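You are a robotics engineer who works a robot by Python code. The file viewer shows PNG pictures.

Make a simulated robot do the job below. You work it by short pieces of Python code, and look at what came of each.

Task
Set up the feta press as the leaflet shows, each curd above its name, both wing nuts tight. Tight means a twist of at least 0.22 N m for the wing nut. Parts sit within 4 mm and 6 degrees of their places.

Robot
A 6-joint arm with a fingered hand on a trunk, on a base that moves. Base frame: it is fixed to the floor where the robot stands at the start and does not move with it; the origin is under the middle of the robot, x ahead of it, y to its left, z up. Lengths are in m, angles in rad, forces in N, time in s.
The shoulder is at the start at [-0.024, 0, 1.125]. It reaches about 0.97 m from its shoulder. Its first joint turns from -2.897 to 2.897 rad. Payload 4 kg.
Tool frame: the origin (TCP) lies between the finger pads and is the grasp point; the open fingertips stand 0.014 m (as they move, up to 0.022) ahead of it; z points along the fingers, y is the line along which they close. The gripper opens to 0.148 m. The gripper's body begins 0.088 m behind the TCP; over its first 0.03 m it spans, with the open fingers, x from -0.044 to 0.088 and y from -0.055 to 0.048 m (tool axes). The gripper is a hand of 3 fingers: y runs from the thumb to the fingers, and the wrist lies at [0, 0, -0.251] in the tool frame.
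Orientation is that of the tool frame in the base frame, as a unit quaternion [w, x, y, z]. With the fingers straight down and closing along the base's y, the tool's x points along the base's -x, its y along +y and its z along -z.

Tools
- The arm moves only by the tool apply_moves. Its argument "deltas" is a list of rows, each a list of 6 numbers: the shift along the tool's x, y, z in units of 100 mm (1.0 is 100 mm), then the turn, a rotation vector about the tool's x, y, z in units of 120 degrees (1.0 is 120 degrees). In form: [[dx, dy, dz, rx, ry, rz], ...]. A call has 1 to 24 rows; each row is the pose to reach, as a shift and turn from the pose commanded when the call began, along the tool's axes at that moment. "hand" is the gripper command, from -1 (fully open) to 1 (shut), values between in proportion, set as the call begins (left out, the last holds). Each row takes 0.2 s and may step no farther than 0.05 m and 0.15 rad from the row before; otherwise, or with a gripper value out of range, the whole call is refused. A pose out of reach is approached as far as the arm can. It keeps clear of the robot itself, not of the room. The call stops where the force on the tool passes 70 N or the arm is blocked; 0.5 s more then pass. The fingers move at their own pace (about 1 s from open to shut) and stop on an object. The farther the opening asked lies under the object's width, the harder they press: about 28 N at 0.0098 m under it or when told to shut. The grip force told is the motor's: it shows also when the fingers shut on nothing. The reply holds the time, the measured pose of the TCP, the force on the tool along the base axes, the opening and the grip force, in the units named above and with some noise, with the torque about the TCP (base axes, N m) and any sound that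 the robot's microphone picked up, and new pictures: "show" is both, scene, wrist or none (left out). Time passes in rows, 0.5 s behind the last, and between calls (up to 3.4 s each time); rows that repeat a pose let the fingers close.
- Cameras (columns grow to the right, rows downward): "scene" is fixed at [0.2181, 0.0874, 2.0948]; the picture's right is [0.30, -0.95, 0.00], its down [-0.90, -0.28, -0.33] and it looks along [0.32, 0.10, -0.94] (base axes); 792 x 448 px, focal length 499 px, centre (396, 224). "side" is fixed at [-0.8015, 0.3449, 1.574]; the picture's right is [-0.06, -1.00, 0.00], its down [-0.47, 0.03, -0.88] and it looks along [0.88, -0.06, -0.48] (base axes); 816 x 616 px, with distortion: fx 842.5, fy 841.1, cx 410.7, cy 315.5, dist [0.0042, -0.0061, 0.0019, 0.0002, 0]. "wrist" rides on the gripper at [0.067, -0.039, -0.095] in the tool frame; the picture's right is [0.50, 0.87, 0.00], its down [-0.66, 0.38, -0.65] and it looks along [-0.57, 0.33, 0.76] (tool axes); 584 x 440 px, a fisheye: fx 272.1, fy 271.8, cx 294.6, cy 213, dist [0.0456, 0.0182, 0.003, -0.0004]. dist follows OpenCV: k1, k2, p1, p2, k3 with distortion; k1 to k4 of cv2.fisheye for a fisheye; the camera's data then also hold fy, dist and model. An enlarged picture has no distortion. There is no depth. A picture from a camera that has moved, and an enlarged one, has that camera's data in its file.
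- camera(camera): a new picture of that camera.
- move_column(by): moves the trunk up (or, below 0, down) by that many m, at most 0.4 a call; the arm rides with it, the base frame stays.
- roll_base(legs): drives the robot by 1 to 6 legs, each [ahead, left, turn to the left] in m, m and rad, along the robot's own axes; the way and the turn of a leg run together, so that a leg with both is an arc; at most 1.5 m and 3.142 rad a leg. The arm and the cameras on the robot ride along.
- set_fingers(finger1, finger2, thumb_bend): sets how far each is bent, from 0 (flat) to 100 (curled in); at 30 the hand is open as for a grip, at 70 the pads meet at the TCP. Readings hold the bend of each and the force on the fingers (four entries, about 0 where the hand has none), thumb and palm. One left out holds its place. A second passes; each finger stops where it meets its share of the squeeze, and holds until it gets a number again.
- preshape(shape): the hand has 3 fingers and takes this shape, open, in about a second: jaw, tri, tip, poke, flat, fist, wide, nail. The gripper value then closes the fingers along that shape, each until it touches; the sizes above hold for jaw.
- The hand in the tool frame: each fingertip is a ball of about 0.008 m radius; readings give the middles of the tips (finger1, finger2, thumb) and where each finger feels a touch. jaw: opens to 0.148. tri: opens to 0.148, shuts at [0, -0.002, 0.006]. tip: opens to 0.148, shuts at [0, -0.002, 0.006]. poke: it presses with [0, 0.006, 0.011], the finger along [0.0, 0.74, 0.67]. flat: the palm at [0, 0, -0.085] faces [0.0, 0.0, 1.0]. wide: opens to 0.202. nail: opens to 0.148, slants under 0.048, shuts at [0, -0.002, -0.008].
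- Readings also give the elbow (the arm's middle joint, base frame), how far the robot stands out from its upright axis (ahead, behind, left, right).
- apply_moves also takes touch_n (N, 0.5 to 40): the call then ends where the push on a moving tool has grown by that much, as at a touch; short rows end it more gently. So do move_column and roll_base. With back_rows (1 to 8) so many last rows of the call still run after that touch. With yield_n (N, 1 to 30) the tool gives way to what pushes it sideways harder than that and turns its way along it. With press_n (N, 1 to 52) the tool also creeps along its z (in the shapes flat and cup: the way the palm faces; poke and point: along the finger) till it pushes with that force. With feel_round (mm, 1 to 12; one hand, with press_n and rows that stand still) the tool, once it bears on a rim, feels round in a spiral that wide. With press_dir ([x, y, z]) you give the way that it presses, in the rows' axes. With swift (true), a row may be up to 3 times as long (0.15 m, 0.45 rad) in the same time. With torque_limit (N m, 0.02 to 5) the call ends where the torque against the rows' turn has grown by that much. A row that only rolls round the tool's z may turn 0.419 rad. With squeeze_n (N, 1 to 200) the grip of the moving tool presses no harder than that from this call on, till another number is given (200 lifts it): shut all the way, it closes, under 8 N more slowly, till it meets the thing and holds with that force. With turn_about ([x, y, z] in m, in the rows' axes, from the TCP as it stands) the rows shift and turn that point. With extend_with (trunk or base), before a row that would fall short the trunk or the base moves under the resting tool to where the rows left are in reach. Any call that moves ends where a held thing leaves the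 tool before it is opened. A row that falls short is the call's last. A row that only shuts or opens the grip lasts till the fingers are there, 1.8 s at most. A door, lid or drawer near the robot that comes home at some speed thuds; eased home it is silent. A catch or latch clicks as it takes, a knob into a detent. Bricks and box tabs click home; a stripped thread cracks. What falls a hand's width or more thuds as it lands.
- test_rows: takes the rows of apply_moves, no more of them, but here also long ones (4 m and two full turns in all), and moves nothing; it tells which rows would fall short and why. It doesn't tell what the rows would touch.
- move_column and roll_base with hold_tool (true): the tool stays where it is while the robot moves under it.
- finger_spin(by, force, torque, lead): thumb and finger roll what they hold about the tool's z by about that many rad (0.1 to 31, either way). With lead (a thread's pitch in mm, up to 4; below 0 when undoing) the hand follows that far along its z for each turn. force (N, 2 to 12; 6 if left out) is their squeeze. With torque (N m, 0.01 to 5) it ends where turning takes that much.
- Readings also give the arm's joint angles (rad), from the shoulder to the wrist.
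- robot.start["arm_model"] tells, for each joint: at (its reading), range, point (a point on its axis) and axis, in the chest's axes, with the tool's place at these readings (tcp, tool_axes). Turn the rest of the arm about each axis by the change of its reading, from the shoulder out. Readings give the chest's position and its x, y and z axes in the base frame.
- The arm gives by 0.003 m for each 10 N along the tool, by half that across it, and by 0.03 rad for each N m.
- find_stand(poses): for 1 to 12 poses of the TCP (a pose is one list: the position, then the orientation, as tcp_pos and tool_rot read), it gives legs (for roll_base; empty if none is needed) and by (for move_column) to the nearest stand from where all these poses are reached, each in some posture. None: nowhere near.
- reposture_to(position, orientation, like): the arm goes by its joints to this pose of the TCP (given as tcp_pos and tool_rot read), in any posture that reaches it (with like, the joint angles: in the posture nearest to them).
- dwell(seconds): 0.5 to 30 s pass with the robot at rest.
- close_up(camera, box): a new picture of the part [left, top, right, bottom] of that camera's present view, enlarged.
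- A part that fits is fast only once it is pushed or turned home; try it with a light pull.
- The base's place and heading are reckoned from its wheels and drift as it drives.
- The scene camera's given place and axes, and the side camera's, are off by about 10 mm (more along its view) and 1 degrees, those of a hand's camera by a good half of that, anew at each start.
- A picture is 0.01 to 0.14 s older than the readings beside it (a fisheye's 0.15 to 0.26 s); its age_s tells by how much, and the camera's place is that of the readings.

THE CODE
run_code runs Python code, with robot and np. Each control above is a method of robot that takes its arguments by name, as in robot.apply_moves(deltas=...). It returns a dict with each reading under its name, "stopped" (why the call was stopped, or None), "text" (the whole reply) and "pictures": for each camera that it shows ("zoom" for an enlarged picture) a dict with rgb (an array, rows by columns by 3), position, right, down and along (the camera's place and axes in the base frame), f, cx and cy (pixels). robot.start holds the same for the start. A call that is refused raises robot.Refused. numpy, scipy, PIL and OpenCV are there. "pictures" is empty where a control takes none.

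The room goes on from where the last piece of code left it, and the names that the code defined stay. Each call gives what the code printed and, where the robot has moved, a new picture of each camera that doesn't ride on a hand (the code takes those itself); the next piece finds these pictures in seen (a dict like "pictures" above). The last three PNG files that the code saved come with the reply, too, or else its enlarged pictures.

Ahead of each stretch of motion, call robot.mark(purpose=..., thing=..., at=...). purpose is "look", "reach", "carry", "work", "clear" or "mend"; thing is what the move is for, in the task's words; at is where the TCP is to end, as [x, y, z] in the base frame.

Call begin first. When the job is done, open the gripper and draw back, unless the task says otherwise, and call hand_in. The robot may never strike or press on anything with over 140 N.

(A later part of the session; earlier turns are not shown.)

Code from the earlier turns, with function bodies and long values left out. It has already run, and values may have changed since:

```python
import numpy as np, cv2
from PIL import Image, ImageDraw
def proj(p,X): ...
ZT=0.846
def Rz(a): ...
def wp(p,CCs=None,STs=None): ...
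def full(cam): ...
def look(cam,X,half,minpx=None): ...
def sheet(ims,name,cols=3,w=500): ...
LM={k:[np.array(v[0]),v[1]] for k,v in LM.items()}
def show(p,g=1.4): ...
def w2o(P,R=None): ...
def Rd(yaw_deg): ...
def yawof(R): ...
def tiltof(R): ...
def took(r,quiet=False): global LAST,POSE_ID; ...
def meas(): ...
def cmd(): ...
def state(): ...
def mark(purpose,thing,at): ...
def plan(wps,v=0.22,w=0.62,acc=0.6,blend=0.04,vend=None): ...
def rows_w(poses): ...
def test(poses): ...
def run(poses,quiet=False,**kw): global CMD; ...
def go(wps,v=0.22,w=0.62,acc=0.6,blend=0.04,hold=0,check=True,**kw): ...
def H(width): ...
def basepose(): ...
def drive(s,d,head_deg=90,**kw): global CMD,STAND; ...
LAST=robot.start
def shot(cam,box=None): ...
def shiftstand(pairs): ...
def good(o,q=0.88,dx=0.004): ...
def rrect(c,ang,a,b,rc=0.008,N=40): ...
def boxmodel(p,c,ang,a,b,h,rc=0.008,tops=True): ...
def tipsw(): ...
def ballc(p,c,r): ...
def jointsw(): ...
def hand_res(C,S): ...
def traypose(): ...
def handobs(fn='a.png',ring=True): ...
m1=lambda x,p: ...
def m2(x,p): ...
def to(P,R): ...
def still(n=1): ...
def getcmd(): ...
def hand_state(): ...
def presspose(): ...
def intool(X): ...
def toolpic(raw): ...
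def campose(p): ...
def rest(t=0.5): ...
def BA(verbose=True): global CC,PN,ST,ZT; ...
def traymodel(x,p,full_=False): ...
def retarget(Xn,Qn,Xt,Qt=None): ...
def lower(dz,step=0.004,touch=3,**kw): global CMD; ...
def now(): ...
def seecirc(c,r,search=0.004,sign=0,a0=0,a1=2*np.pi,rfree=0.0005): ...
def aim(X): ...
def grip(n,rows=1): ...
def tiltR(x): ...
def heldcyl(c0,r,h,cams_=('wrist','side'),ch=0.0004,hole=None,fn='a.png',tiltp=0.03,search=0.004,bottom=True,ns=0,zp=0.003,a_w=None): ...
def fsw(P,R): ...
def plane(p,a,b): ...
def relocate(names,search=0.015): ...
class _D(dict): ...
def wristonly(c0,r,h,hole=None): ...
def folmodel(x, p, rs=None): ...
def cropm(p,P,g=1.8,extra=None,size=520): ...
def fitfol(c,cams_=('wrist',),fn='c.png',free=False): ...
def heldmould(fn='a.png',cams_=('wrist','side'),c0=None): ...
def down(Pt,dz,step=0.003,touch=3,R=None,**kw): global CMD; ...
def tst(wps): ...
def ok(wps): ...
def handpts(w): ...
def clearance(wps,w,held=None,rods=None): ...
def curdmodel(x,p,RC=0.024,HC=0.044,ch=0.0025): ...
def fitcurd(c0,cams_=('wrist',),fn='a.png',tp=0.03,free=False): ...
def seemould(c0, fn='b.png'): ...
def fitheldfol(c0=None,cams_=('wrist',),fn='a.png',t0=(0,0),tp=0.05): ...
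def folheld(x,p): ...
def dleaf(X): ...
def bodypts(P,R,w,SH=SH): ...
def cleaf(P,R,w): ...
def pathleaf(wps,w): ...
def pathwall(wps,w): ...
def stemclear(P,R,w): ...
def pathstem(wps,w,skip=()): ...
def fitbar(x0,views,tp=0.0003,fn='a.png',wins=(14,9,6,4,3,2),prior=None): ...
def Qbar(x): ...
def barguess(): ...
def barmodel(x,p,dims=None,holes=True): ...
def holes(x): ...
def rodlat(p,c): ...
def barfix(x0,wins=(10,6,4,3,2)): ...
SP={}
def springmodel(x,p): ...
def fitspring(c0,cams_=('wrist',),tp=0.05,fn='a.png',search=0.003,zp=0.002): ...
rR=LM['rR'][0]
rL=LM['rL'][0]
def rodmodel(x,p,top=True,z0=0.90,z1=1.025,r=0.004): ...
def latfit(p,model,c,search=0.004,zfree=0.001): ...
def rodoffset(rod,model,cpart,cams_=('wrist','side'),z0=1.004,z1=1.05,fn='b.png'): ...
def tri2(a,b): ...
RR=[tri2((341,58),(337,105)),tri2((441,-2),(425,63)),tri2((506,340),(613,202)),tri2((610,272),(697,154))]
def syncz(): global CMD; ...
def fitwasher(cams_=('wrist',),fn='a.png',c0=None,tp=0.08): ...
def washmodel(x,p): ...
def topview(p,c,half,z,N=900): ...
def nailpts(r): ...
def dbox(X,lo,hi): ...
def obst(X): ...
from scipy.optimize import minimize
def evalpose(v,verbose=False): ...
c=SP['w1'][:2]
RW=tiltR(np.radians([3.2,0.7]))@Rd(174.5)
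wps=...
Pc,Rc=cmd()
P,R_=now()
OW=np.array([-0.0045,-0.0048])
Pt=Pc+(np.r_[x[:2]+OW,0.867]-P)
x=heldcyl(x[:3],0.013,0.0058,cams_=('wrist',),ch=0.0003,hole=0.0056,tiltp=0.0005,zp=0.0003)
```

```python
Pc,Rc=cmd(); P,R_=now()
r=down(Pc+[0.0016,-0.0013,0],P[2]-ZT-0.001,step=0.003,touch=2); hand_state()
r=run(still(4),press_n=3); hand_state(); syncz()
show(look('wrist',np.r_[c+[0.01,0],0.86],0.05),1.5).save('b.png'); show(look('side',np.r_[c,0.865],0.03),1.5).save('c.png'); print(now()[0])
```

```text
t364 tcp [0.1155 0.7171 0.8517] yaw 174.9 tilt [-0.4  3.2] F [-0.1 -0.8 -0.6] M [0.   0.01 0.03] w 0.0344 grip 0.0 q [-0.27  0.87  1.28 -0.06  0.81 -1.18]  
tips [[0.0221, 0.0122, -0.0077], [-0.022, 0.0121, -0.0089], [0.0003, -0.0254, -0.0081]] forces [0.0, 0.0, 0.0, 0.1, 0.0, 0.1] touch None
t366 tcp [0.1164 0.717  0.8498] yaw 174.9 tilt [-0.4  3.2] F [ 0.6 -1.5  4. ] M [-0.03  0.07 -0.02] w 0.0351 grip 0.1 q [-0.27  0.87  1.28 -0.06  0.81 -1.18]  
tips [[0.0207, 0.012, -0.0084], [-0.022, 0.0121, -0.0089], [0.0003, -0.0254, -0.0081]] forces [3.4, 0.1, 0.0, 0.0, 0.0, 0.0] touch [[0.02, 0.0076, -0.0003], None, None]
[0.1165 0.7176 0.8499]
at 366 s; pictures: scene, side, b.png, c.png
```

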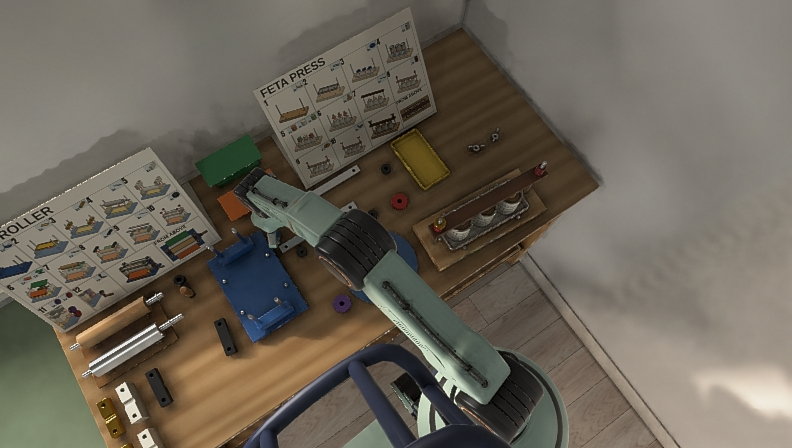

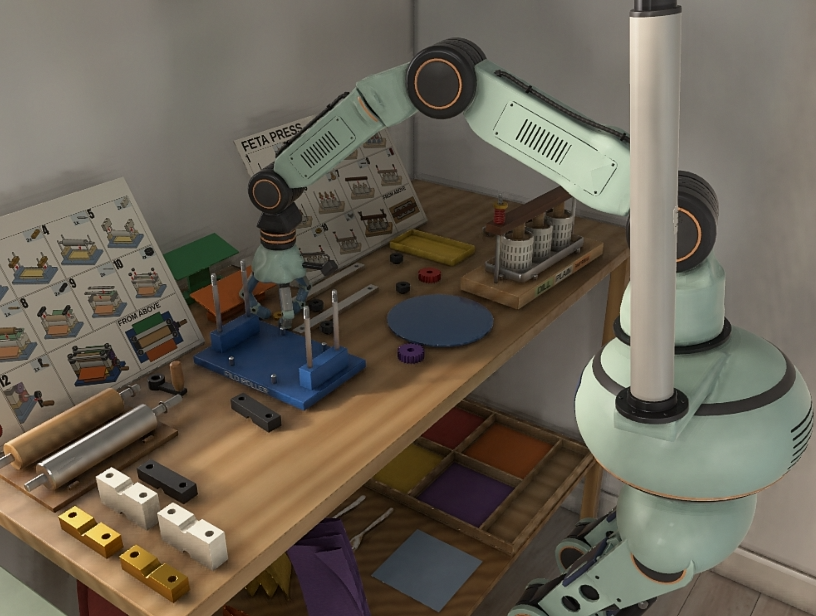

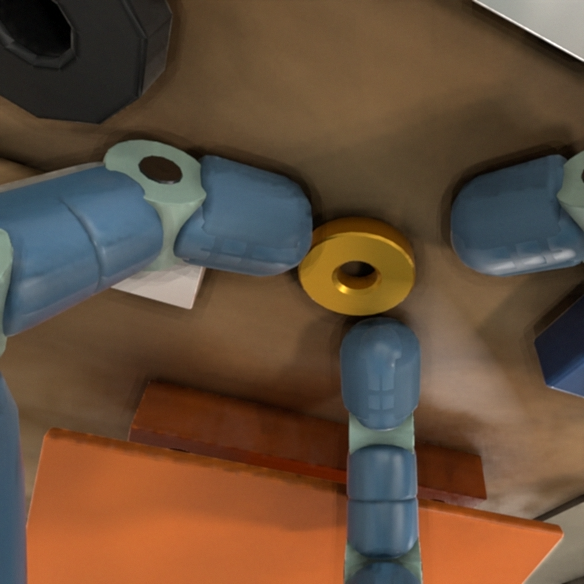

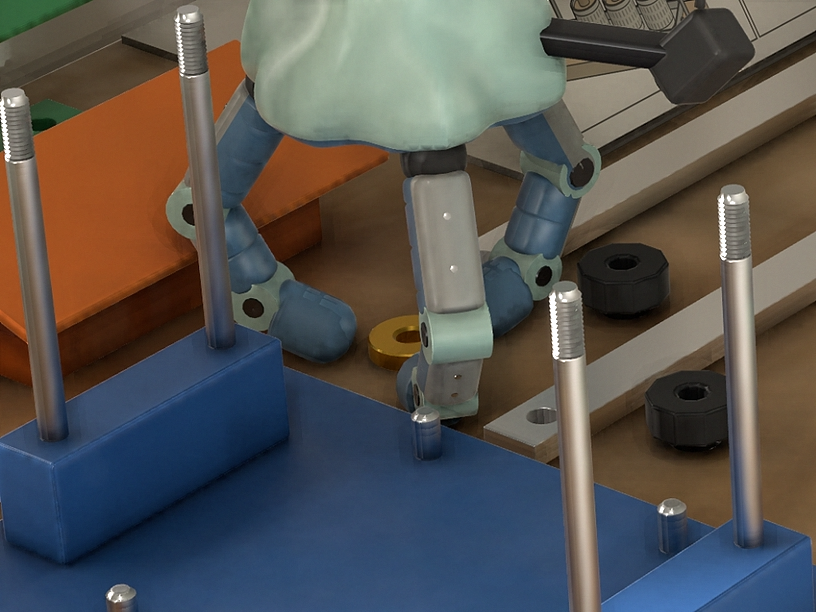

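```python
r=run(still(6),press_n=3,hand=1,squeeze_n=5); hand_state(); syncz()
show(look('wrist',now()[0]+[0,0,0.004],0.03),1.5).save('b.png')
assert 0.018<LAST['width']<0.026 and min(LAST['finger forces'][i] for i in (0,1,4))>1.5
Pc,Rc=cmd()
mark('carry','washer',np.r_[rR[:2],1.033])
r=run([(Pc+[0,0,dz],Rc) for dz in (0.004,0.010,0.018,0.026)]); hand_state()
rest(); hand_state(); P,R_=now(); xh,bot=fitwasher(c0=P+R_@[0,-0.0005,-0.002])
```

```text
t367 tcp [0.1167 0.717  0.8493] yaw 174.6 tilt [-0.2  3.2] F [0.2 0.1 3. ] M [ 0.01 -0.01  0.  ] w 0.0213 grip 5.2 q [-0.27  0.87  1.28 -0.06  0.8  -1.18]  
tips [[0.0082, 0.0052, -0.0094], [-0.0178, 0.0112, -0.0091], [-0.0001, -0.0209, -0.0092]] forces [2.2, 4.1, 0.0, 0.1, 5.4, 0.1] touch [[0.0031, 0.0022, -0.0057], [-0.0144, 0.006, -0.0042], [-0.0011, -0.016, -0.0045]]
t369 tcp [0.1155 0.7164 0.8749] yaw 174.9 tilt [-0.4  3.3] F [-0.2  0.4 -0.2] M [0.02 0.01 0.01] w 0.0202 grip 4.6 q [-0.27  0.83  1.29 -0.06  0.84 -1.18]  
tips [[0.0082, 0.0052, -0.0094], [-0.0175, 0.0106, -0.0081], [-0.0002, -0.0213, -0.0086]] forces [2.2, 3.9, 0.1, 0.1, 3.5, 0.0] touch [[0.0022, 0.0036, -0.0027], [-0.0154, 0.0049, -0.001], [-0.0021, -0.0155, -0.0034]]
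t369 tcp [0.1155 0.7163 0.8746] yaw 174.9 tilt [-0.4  3.3] F [-1.  -0.5  0.5] M [-0.01  0.    0.02] w 0.0203 grip 3.4 q [-0.27  0.83  1.28 -0.06  0.84 -1.18]  
tips [[0.0082, 0.0052, -0.0094], [-0.0196, 0.0118, -0.0083], [-0.0002, -0.0213, -0.0086]] forces [1.2, 4.4, 0.0, 0.0, 3.9, 0.1] touch [[0.0018, 0.0047, -0.0036], [-0.0157, 0.0047, -0.001], [-0.0039, -0.0158, -0.0025]]
washer top [0.1141 0.7182 0.8775] tilt [1.4872 1.1147] bottom [0.1139 0.7184 0.8715] inl 0.25 in tool [-1.3493  1.5791 -2.855 ]
at 369 s; pictures: scene, side, b.png, a.png
```

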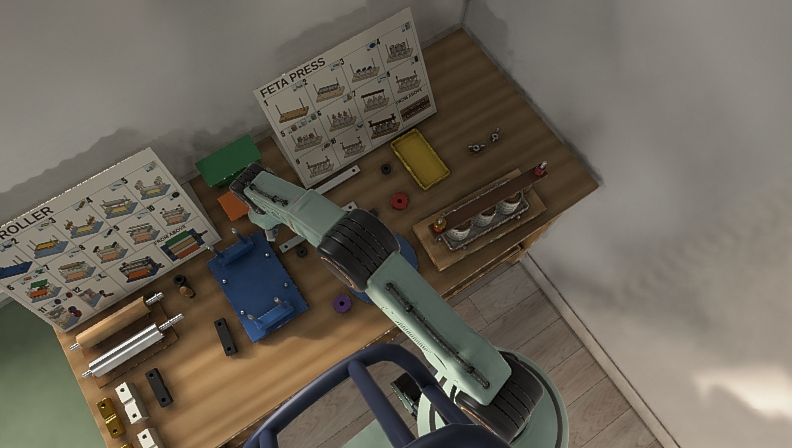

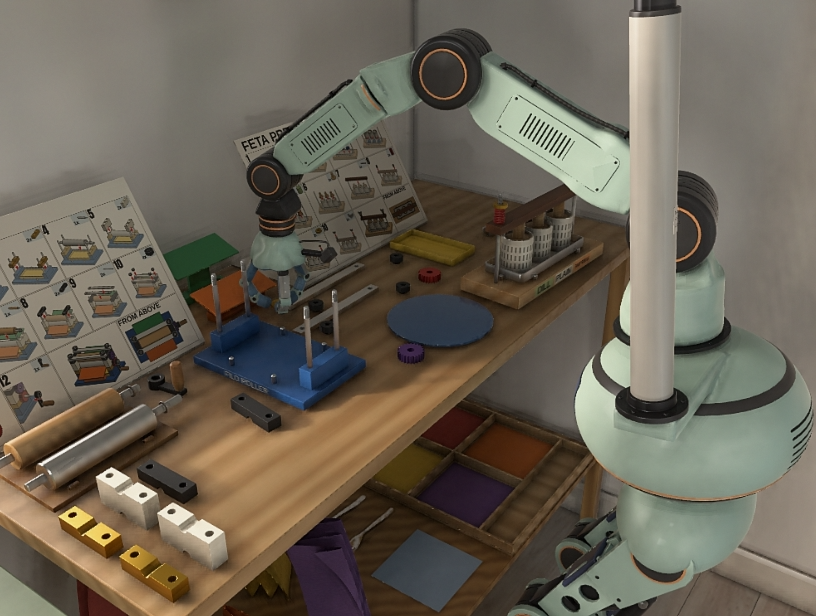

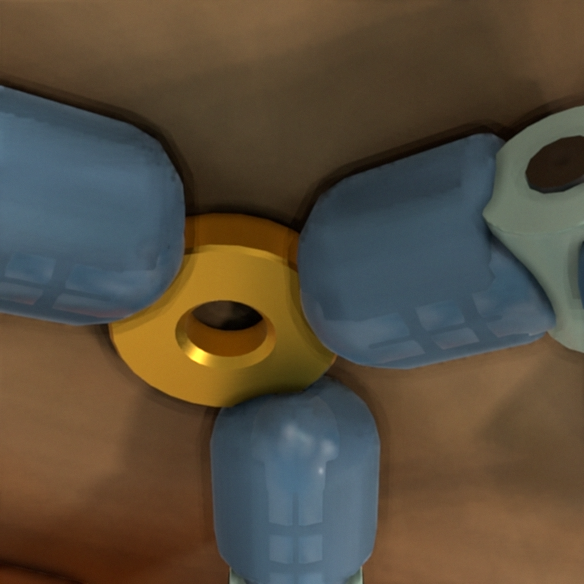

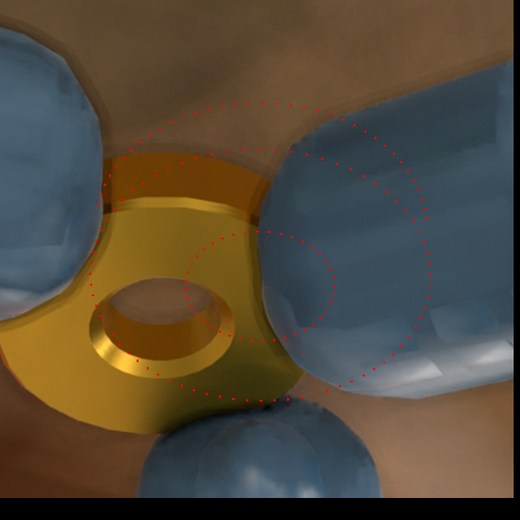

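```python
P,R_=now(); xh,bot=fitwasher(c0=P+R_@[-0.007,-0.0035,-0.0025],tp=0.2)
box=[235,160,325,250]
a=shot('wrist',box); rest(1.5); b=shot('wrist',box); hand_state()
A=cv2.cvtColor(np.asarray(a['rgb']),cv2.COLOR_RGB2GRAY).astype(np.float32); B=cv2.cvtColor(np.asarray(b['rgb']),cv2.COLOR_RGB2GRAY).astype(np.float32)
print(cv2.phaseCorrelate(A,B),np.abs(A-B).mean())
sheet([show(a,1.6),show(b,1.6)],'b.png',2,584)
show(look('side',P,0.02),1.5).save('c.png')
```

```text
washer top [0.1193 0.725  0.878 ] tilt [ 1.8268 -4.2807] bottom [0.1197 0.7252 0.8721] inl 0.63 in tool [-8.6435 -2.9862 -3.0355]
t371 tcp [0.1156 0.7162 0.8746] yaw 174.9 tilt [-0.4  3.3] F [-0.3  0.4 -1. ] M [ 0.02  0.04 -0.02] w 0.0203 grip 4.3 q [-0.27  0.83  1.28 -0.06  0.84 -1.18]  
tips [[0.0082, 0.0059, -0.0087], [-0.0178, 0.0098, -0.008], [-0.0003, -0.0205, -0.0083]] forces [1.6, 3.2, 0.0, 0.0, 3.1, 0.1] touch [[0.0063, -0.001, -0.0015], [-0.0158, 0.0049, -0.0014], [-0.0031, -0.0153, -0.0022]]
((-0.5721613522512143, -0.8651444138685065), 0.0694430174085829) 9.671471
at 371 s; pictures: scene, side, a.png, b.png, c.png
```

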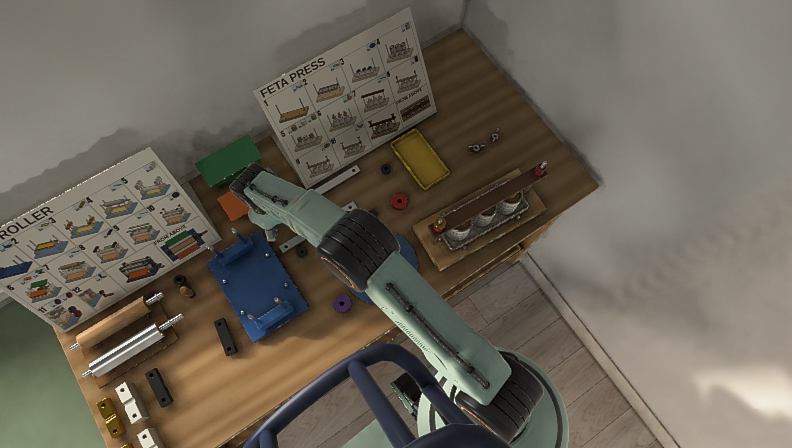

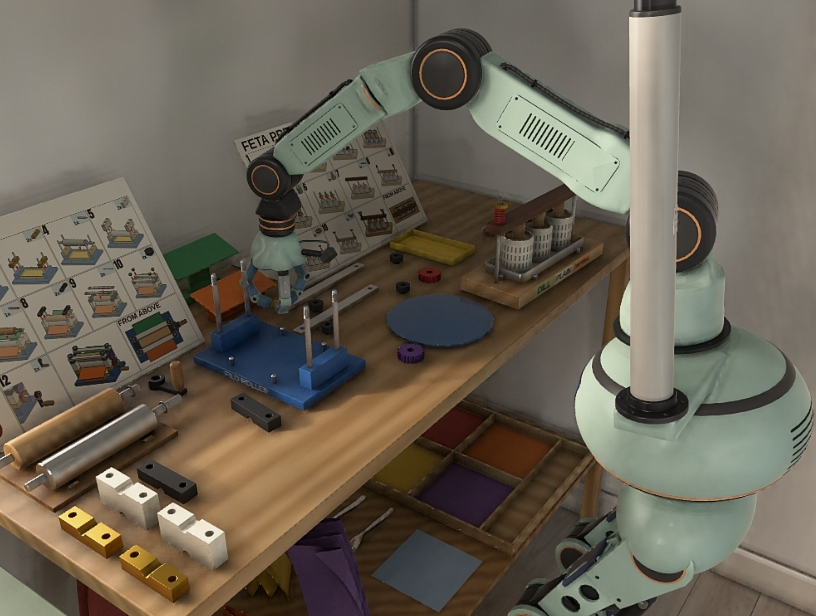

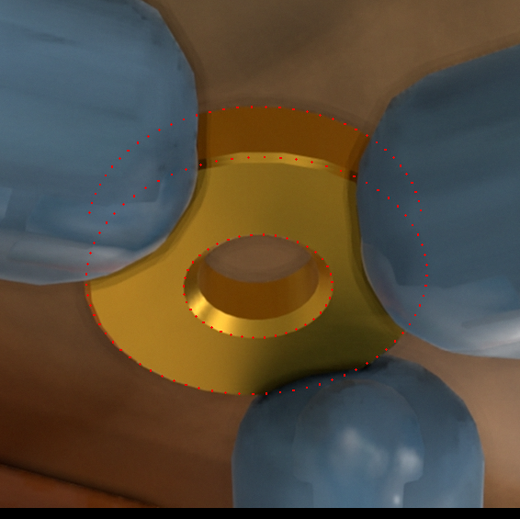

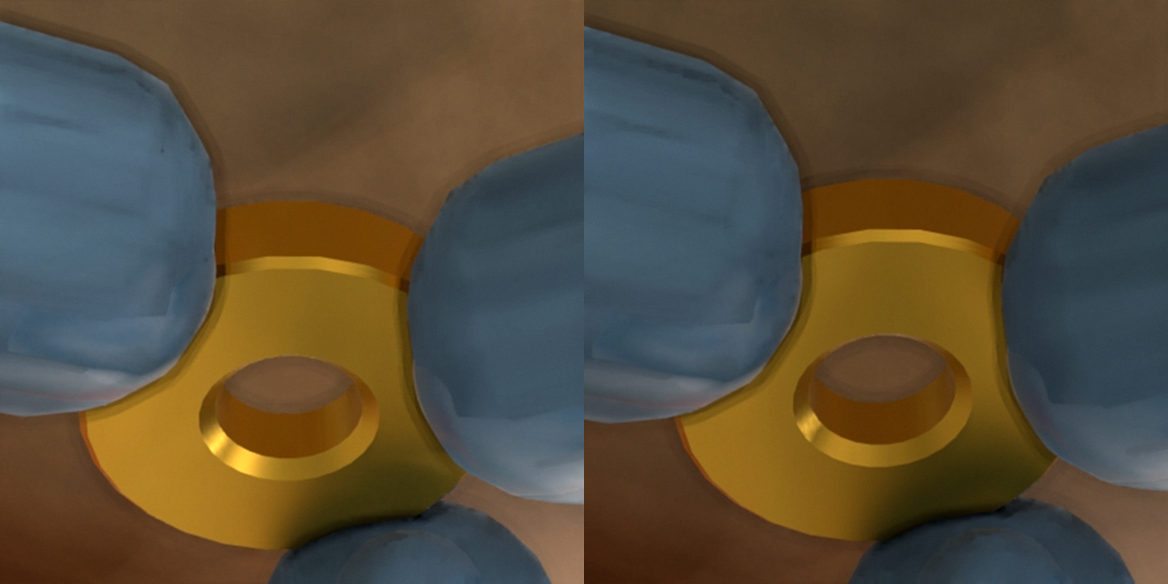

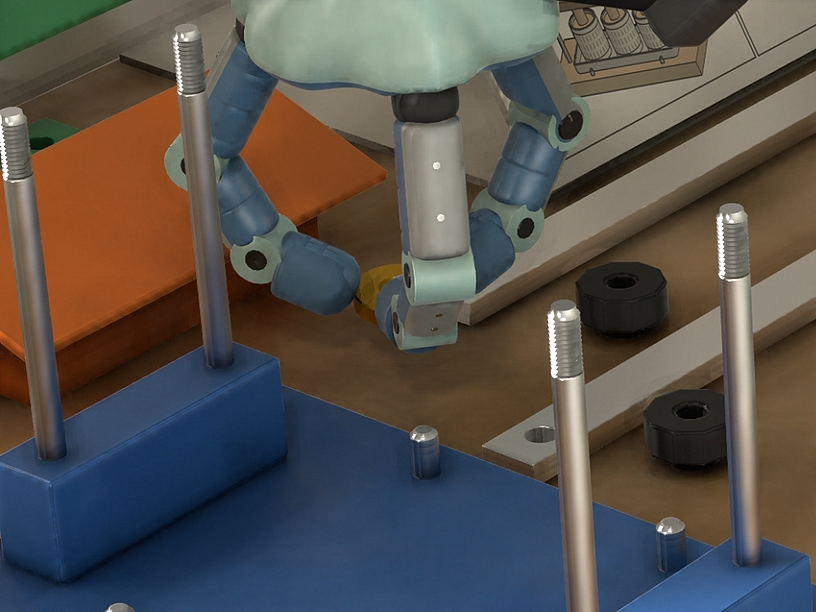

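```python
a=shot('wrist',box); rest(1.0); b2=shot('wrist',box); hand_state()
G_=lambda p: cv2.cvtColor(np.asarray(p['rgb']),cv2.COLOR_RGB2GRAY).astype(np.float32)
print(cv2.phaseCorrelate(G_(b),G_(a)),cv2.phaseCorrelate(G_(a),G_(b2)),np.abs(G_(a)-G_(b2)).mean())
sheet([show(a,1.6),show(b2,1.6)],'b.png',2,584)
P,R_=now(); xh,bot=fitwasher(c0=P+R_@[-0.008,-0.003,-0.0025],tp=0.2)
```

```text
t372 tcp [0.1156 0.7162 0.8746] yaw 174.9 tilt [-0.4  3.3] F [-0.3 -0.5 -0.4] M [-0.01  0.   -0.03] w 0.0202 grip 5.3 q [-0.27  0.83  1.28 -0.06  0.84 -1.18]  
tips [[0.0082, 0.0059, -0.0087], [-0.0178, 0.0098, -0.008], [-0.0003, -0.0205, -0.0083]] forces [2.1, 4.7, 0.0, 0.1, 4.0, 0.1] touch [[0.0063, 0.0004, -0.0021], [-0.016, 0.0042, -0.0007], [-0.0043, -0.0158, -0.002]]
((0.008916193522225058, -0.004231995070824723), 1.0461156811184353) ((-0.38287534038414606, -0.2823017501715981), 0.7988302435133192) 1.7582685
washer top [0.1193 0.7236 0.8777] tilt [ 5.0496 -4.5874] bottom [0.1198 0.7241 0.8717] inl 0.59 in tool [-7.2086 -3.1189 -2.7552]
at 372 s; pictures: scene, side, b.png, a.png
```

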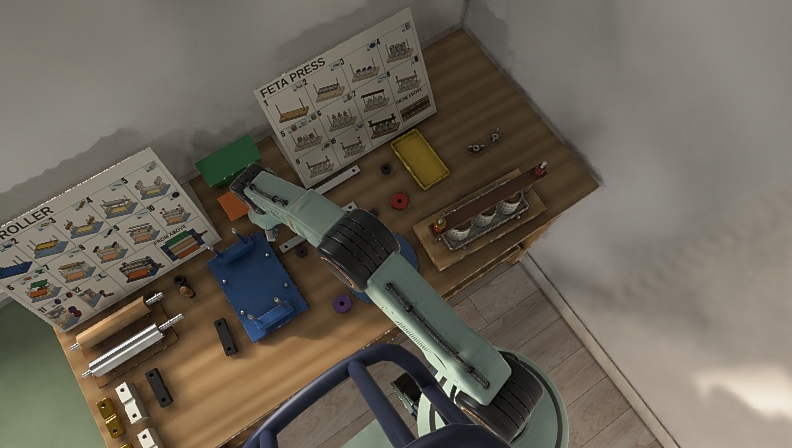

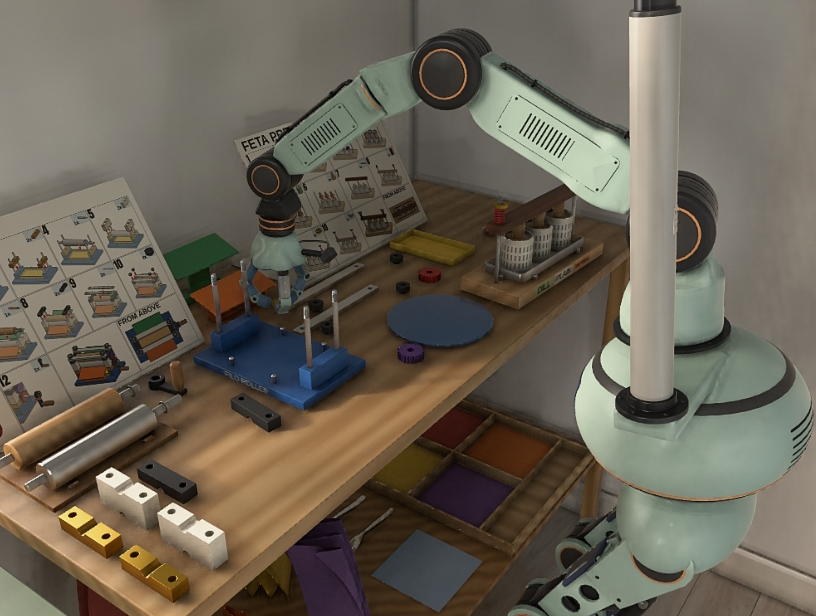

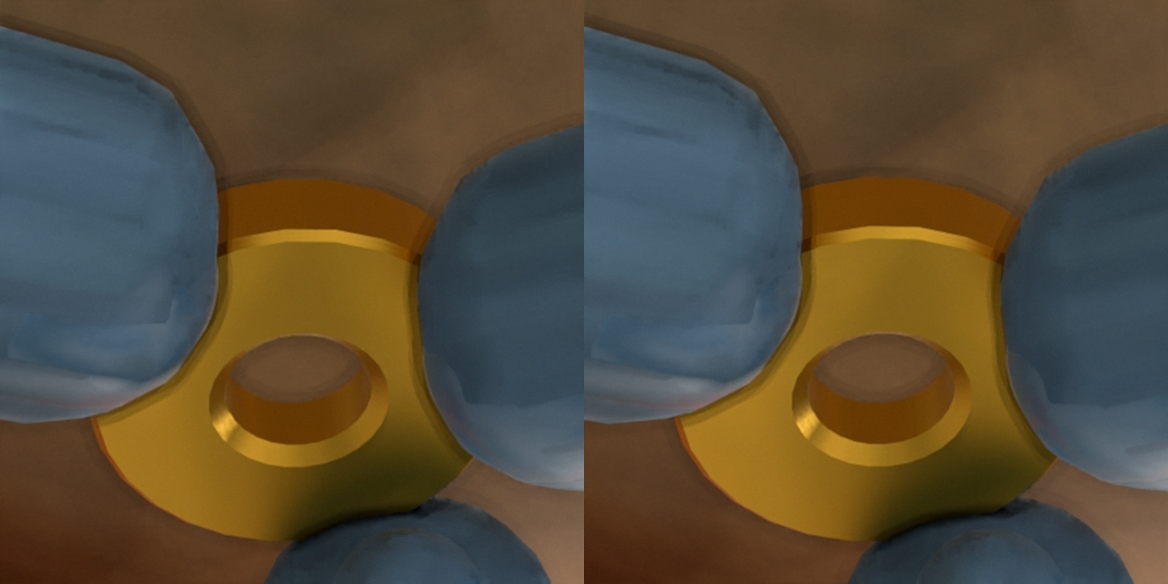

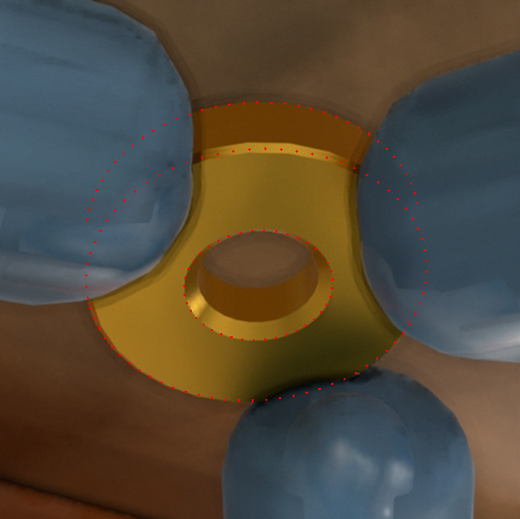

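```python
P,R_=now(); Pc,Rc=cmd(); Wl=R_.T@(xh[:3]-P)
Rf=Rz(np.radians(16))@tiltR(xh[3:5]*0.85).T@Rc
T=np.r_[rR[:2]+[0.002,-0.002],rR[2]+0.006+0.006]-Rf@Wl
wps=[(Pc+[0.005,-0.015,0.06],Rc),(np.array([0.30,0.63,1.02]),Rc),(np.array([0.60,0.50,1.088]),Rf),(np.r_[T[:2],1.088],Rf),(T,Rf)]
print(clearance(wps,0.03,rods=RR+[rL,rR]),yawof(Rf),tiltof(Rf))
go(wps,blend=0.02,v=0.17,acc=0.3)
rest(); hand_state()
P,R_=now(); xh,bot=fitwasher(c0=P+R_@Wl,tp=0.1)
e=rodoffset(rR,lambda s,p: washmodel(np.r_[xh[:3]+s,xh[3:]],p),bot,z0=1.033,z1=1.051)
```

```text
[37, 48, 64, 14, 4] -169.69511975004028 [-4.115  -2.3105]
t377 tcp [0.6811 0.4172 1.0649] yaw -169.7 tilt [-4.4 -2.3] F [ 0.2  0.3 -0.4] M [-0.01 -0.01 -0.02] w 0.0201 grip 4.9 q [ 0.95  0.41  1.56  0.13  1.18 -2.76]  
t377 tcp [0.681  0.4174 1.0649] yaw -169.6 tilt [-4.3 -2.4] F [-0.5 -0.2  0.7] M [-0.01 -0.01 -0.02] w 0.0201 grip 4.8 q [ 0.95  0.4   1.56  0.13  1.18 -2.76]  
tips [[0.0083, 0.0058, -0.0082], [-0.0182, 0.0114, -0.0085], [-0.0003, -0.0205, -0.0083]] forces [2.3, 4.4, 0.0, 0.0, 4.5, 0.0] touch [[0.0037, 0.0028, -0.001], [-0.0163, 0.0043, -0.0004], [-0.004, -0.0167, -0.0021]]
washer top [0.6835 0.4252 1.0659] tilt [ 1.4467 -0.3047] bottom [0.6835 0.4253 1.0599] inl 0.56 in tool [-6.898  -3.5349 -2.8645]
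wrist n [-0.7731 -0.6343] rod 0.85 (0.59) part 0.00 dz 0.00 (0.60) -> -0.16
side n [-0.3936  0.9193] rod 0.22 (0.53) part 0.74 dz 1.50 (0.52) -> 0.70
rod from part (mm) [-0.3086  0.6311]
at 377 s; pictures: scene, side, a.png, b.png
```

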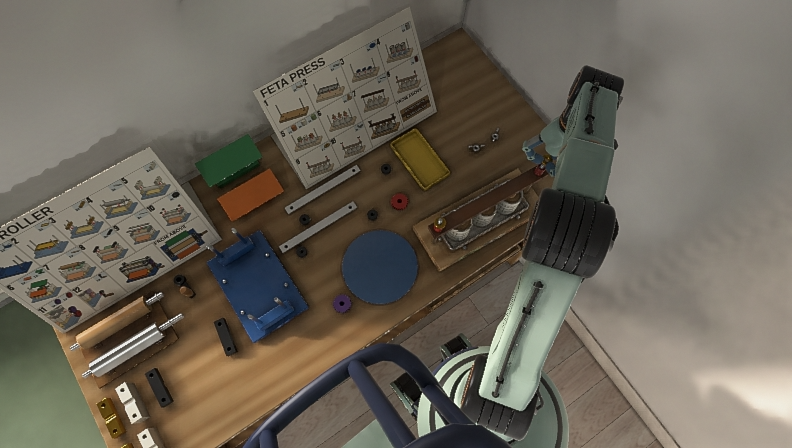

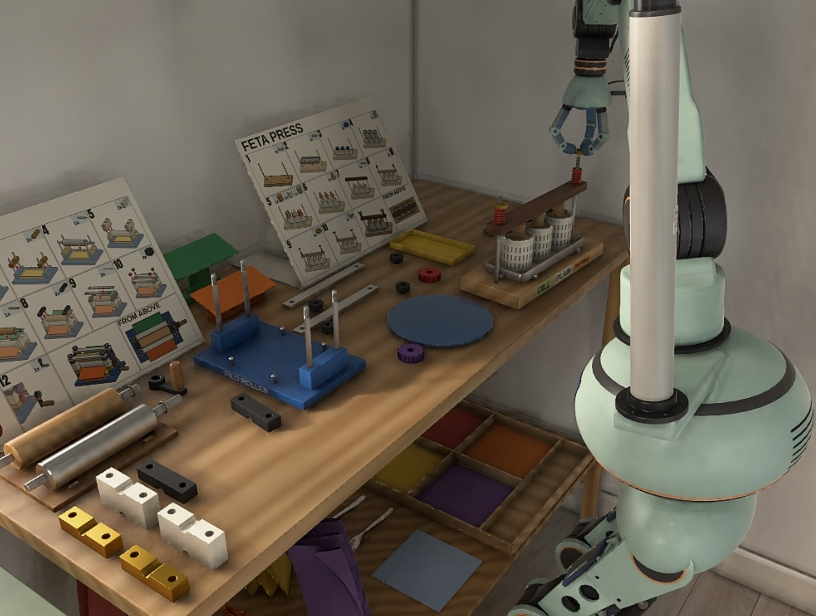

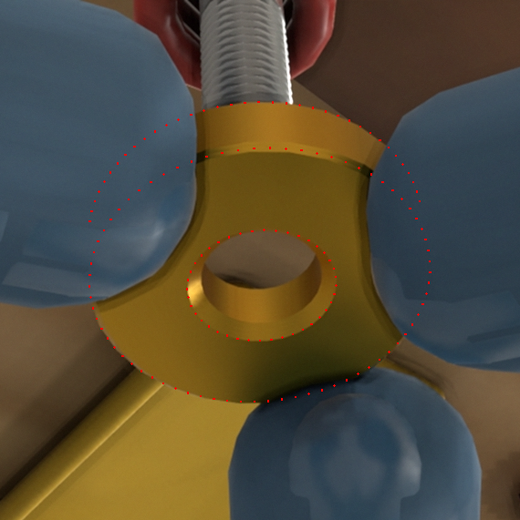

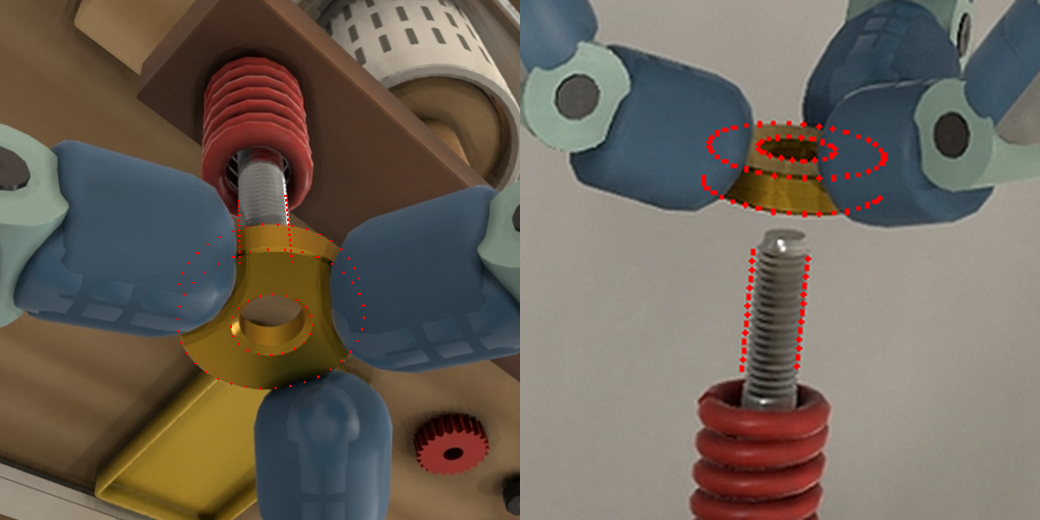

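```python
Pc,Rc=cmd()
Pt=Pc+np.r_[e,0]
poses=[(Pt-[0,0,dz],Rc) for dz in (0.002,0.004,0.006,0.008,0.010,0.012,0.015,0.019,0.023,0.027,0.030,0.0325)]
r=run(poses,touch_n=2)
if r['stopped']: syncz()
hand_state(); show(look('side',rR-[0,0,0.02],0.02),1.6).save('b.png')
# the wing nuts, close up
show(look('scene',[0.70,0.605,0.86],0.05),1.8).save('c.png')
```

```text
t381 tcp [0.682  0.4173 1.0331] yaw -169.6 tilt [-4.3 -2.4] F [0.4 0.2 0.3] M [-0.01  0.01 -0.01] w 0.0203 grip 4.8 q [ 0.95  0.44  1.6   0.13  1.11 -2.77] STOP: stopped in row 12: the force on the tool changed by as much as was asked; the commanded pose now lies on the row's line, as far along as the tool got 
tips [[0.0083, 0.0058, -0.0082], [-0.0182, 0.0114, -0.0085], [-0.0003, -0.0205, -0.0083]] forces [2.9, 5.0, 0.1, 0.0, 4.8, 0.0] touch [[0.005, 0.0008, -0.0019], [-0.0159, 0.0033, -0.0009], [-0.0036, -0.0156, -0.0018]]
at 381 s; pictures: scene, side, b.png, c.png
```

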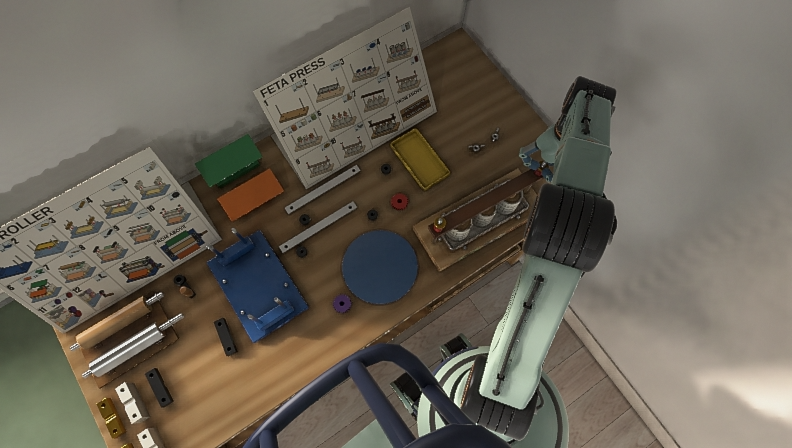

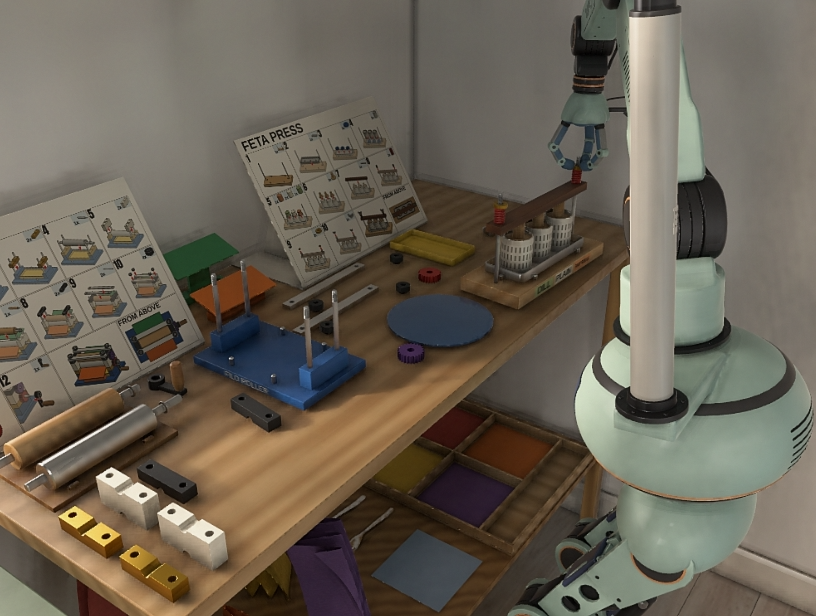

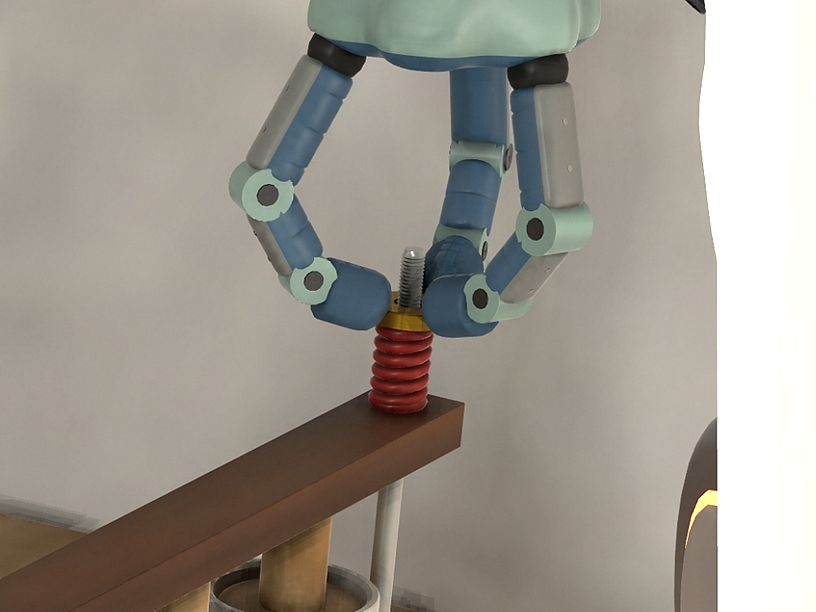

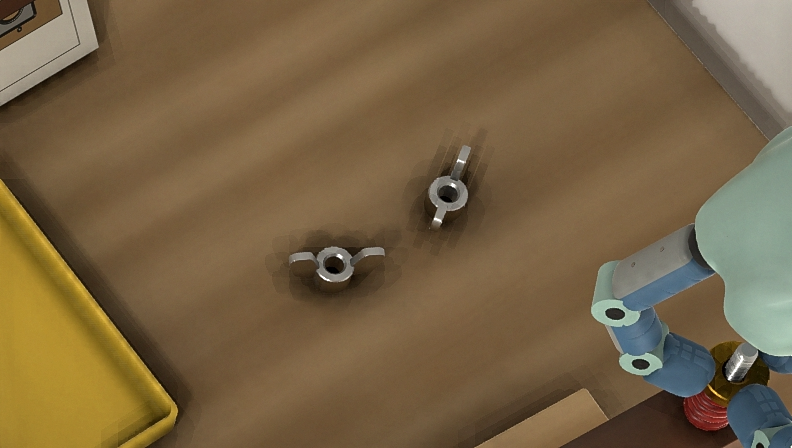

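```python
nA,nB=LM['nA'][0],LM['nB'][0]; print(nA,nB)
def planeview(p,c,u,half,N=600,g=2.0):
    gg=np.linspace(-half,half,N); A,B=np.meshgrid(gg,-gg); X=c+A.ravel()[:,None]*u+B.ravel()[:,None]*np.array([0,0,1.]); uv=proj(p,X).astype(np.float32)
    im=cv2.remap(np.asarray(p['rgb']),uv[:,0].reshape(N,N),uv[:,1].reshape(N,N),cv2.INTER_CUBIC); im=Image.fromarray(np.clip(im*g,0,255).astype(np.uint8)); d=ImageDraw.Draw(im)
    for k in np.arange(-0.025,0.0251,0.005):
        q=(k+half)/(2*half)*(N-1); d.line([(q,0),(q,N)],fill=(0,160,160)); d.line([(0,q),(N,q)],fill=(0,160,160)); d.text((q+2,2),'%d'%round(k*1e3),fill=(255,255,0)); d.text((2,q+2),'%d'%round(-k*1e3),fill=(255,255,0))
    return im
ps=[wp(look('scene',[0.70,0.605,0.86],0.04)),wp(look('side',[0.70,0.605,0.86],0.04))]
sheet([topview(ps[0],nA[:2],0.03,0.873,600),topview(ps[0],nB[:2],0.03,0.873,600)],'a.png',2,600)
show(ps[1],2).save('b.png')
p=wp(look('side',rL-[0,0,0.01],0.02)); planeview(p,rL-[0,0,0.012],np.array([0.475,-0.88,0]),0.02,800,1.4).save('c.png')
zs=np.linspace(1.037,1.052,301); v=rL-p['position']; v[2]=0; v/=np.linalg.norm(v)
uv=proj(p,np.c_[np.tile(rL[:2]-v[:2]*0.0037,(301,1)),zs]).astype(np.float32); prof=cv2.remap(cv2.cvtColor(np.asarray(p['rgb']),cv2.COLOR_RGB2GRAY).astype(np.float32),uv[None,:,0],uv[None,:,1],cv2.INTER_LINEAR)[0]
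prof-=np.polyval(np.polyfit(zs-1.045,prof,2),zs-1.045); pp=np.linspace(0.0008,0.003,300); amp=[abs(np.sum(prof*np.hanning(301)*np.exp(2j*np.pi*zs/q))) for q in pp]; print('pitch',pp[np.argmax(amp)])
```

```text
[0.6642 0.6044 0.8611] [0.7287 0.6038 0.8611]
pitch 0.001248829431438127
at 381 s; pictures: a.png, b.png, c.png
```

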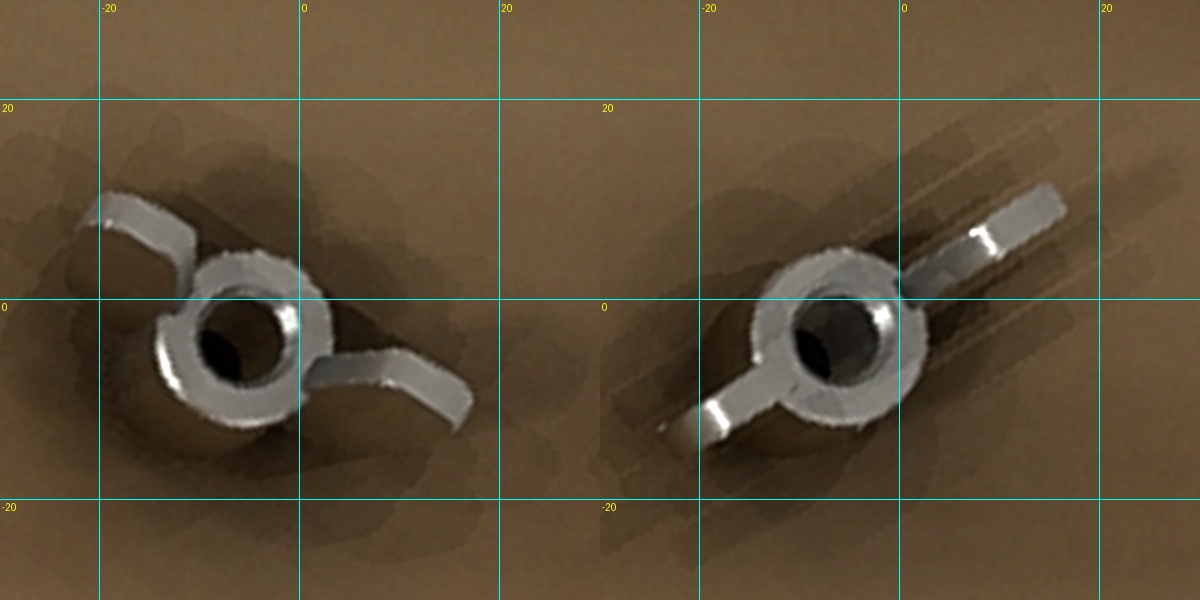

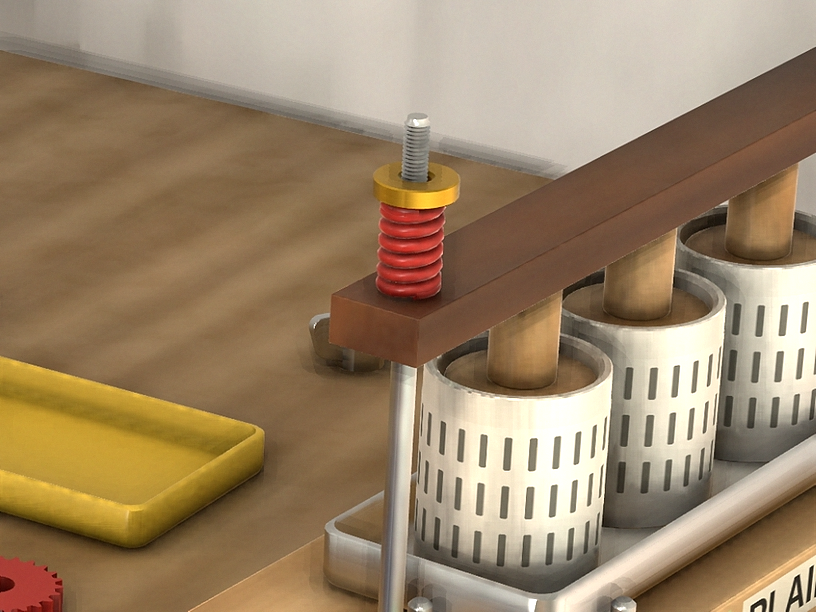

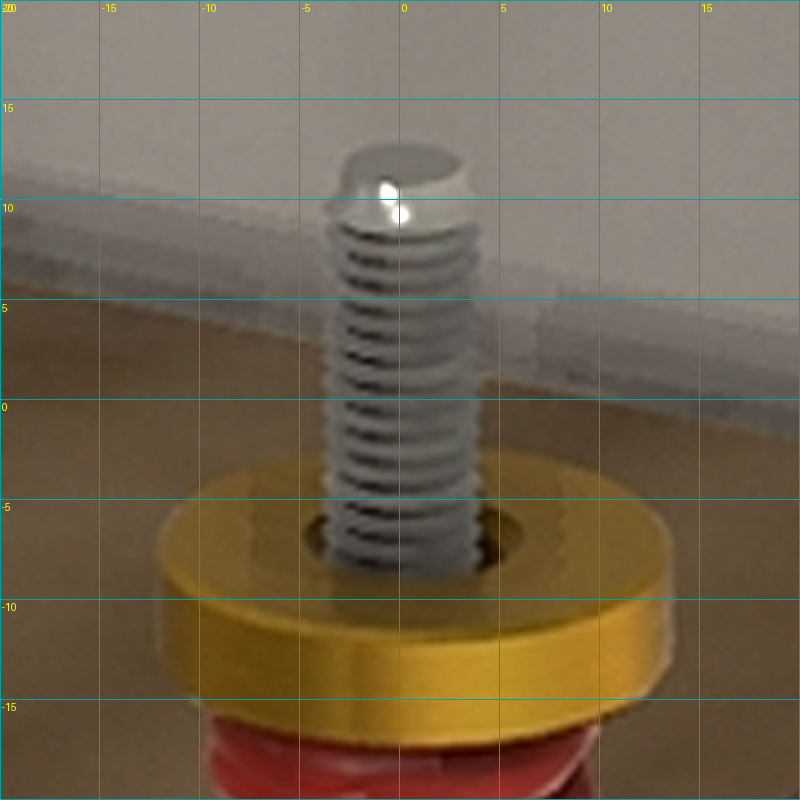

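```python
Pc,Rc=cmd()
mark('clear','washer',Pc+[0,0,0.05])
took(robot.preshape(shape='tip')); hand_state()
R=Rd(182)
wps=[(Pc+[0,0.004,0.055],Rc),(np.array([0.715,0.56,1.07]),R),(np.r_[nB[:2],0.99],R),(np.r_[nB[:2],0.90],R)]
print(clearance(wps,0.046),clearance(wps,0.14))
mark('reach','wing nut',np.r_[nB[:2],0.8652])
go(wps,blend=0.02,v=0.2,hand=H(0.046))
rest(); hand_state()
c1,r1,q,im=seecirc(nB,0.0087); print(c1,r1,q)
p=wp(look('wrist',nB+[0,0,0.003],0.03)); show(p,1.6).save('a.png')
planeview(p,np.r_[c1[:2],ZT+0.010],np.array([np.cos(np.radians(32)),np.sin(np.radians(32)),0]),0.026,800,1.8).save('b.png')
show(look('side',rR-[0,0,0.02],0.02),1.6).save('c.png')
```

```text
t382 tcp [0.682  0.4173 1.0329] yaw -169.6 tilt [-4.3 -2.4] F [ 0.5 -0.3 -0.5] M [ 0.03 -0.03  0.02] w 0.1426 grip 0.0 q [ 0.95  0.44  1.6   0.13  1.11 -2.77]  
tips [[0.0656, 0.038, 0.0078], [-0.0676, 0.0384, 0.0073], [-0.0002, -0.0807, 0.0072]] forces [0.1, 0.0, 0.0, 0.0, 0.0, 0.0] touch None
[12, 11, 80, 105] [56, 11, 43, 76]
t384 tcp [0.729  0.6014 0.9009] yaw -177.9 tilt [0.2 0.1] F [-0.5 -0.2 -0.5] M [0.01 0.03 0.  ] w 0.0456 grip 0.0 q [ 0.74  0.97  0.96  0.1   1.11 -2.39]  
t385 tcp [0.7289 0.6016 0.9006] yaw -177.9 tilt [0.3 0. ] F [-0.4 -0.1  0.2] M [0.02 0.01 0.01] w 0.046 grip 0.1 q [ 0.74  0.97  0.96  0.1   1.11 -2.39]  
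tips [[0.0273, 0.0152, 0.0058], [-0.0262, 0.0139, 0.0064], [0.0003, -0.0316, 0.0056]] forces [0.0, 0.0, 0.0, 0.0, 0.0, 0.0] touch None
[0.7294 0.6038 0.8611] 0.008890631777392835 0.75
at 385 s; pictures: scene, side, a.png, b.png, c.png
```

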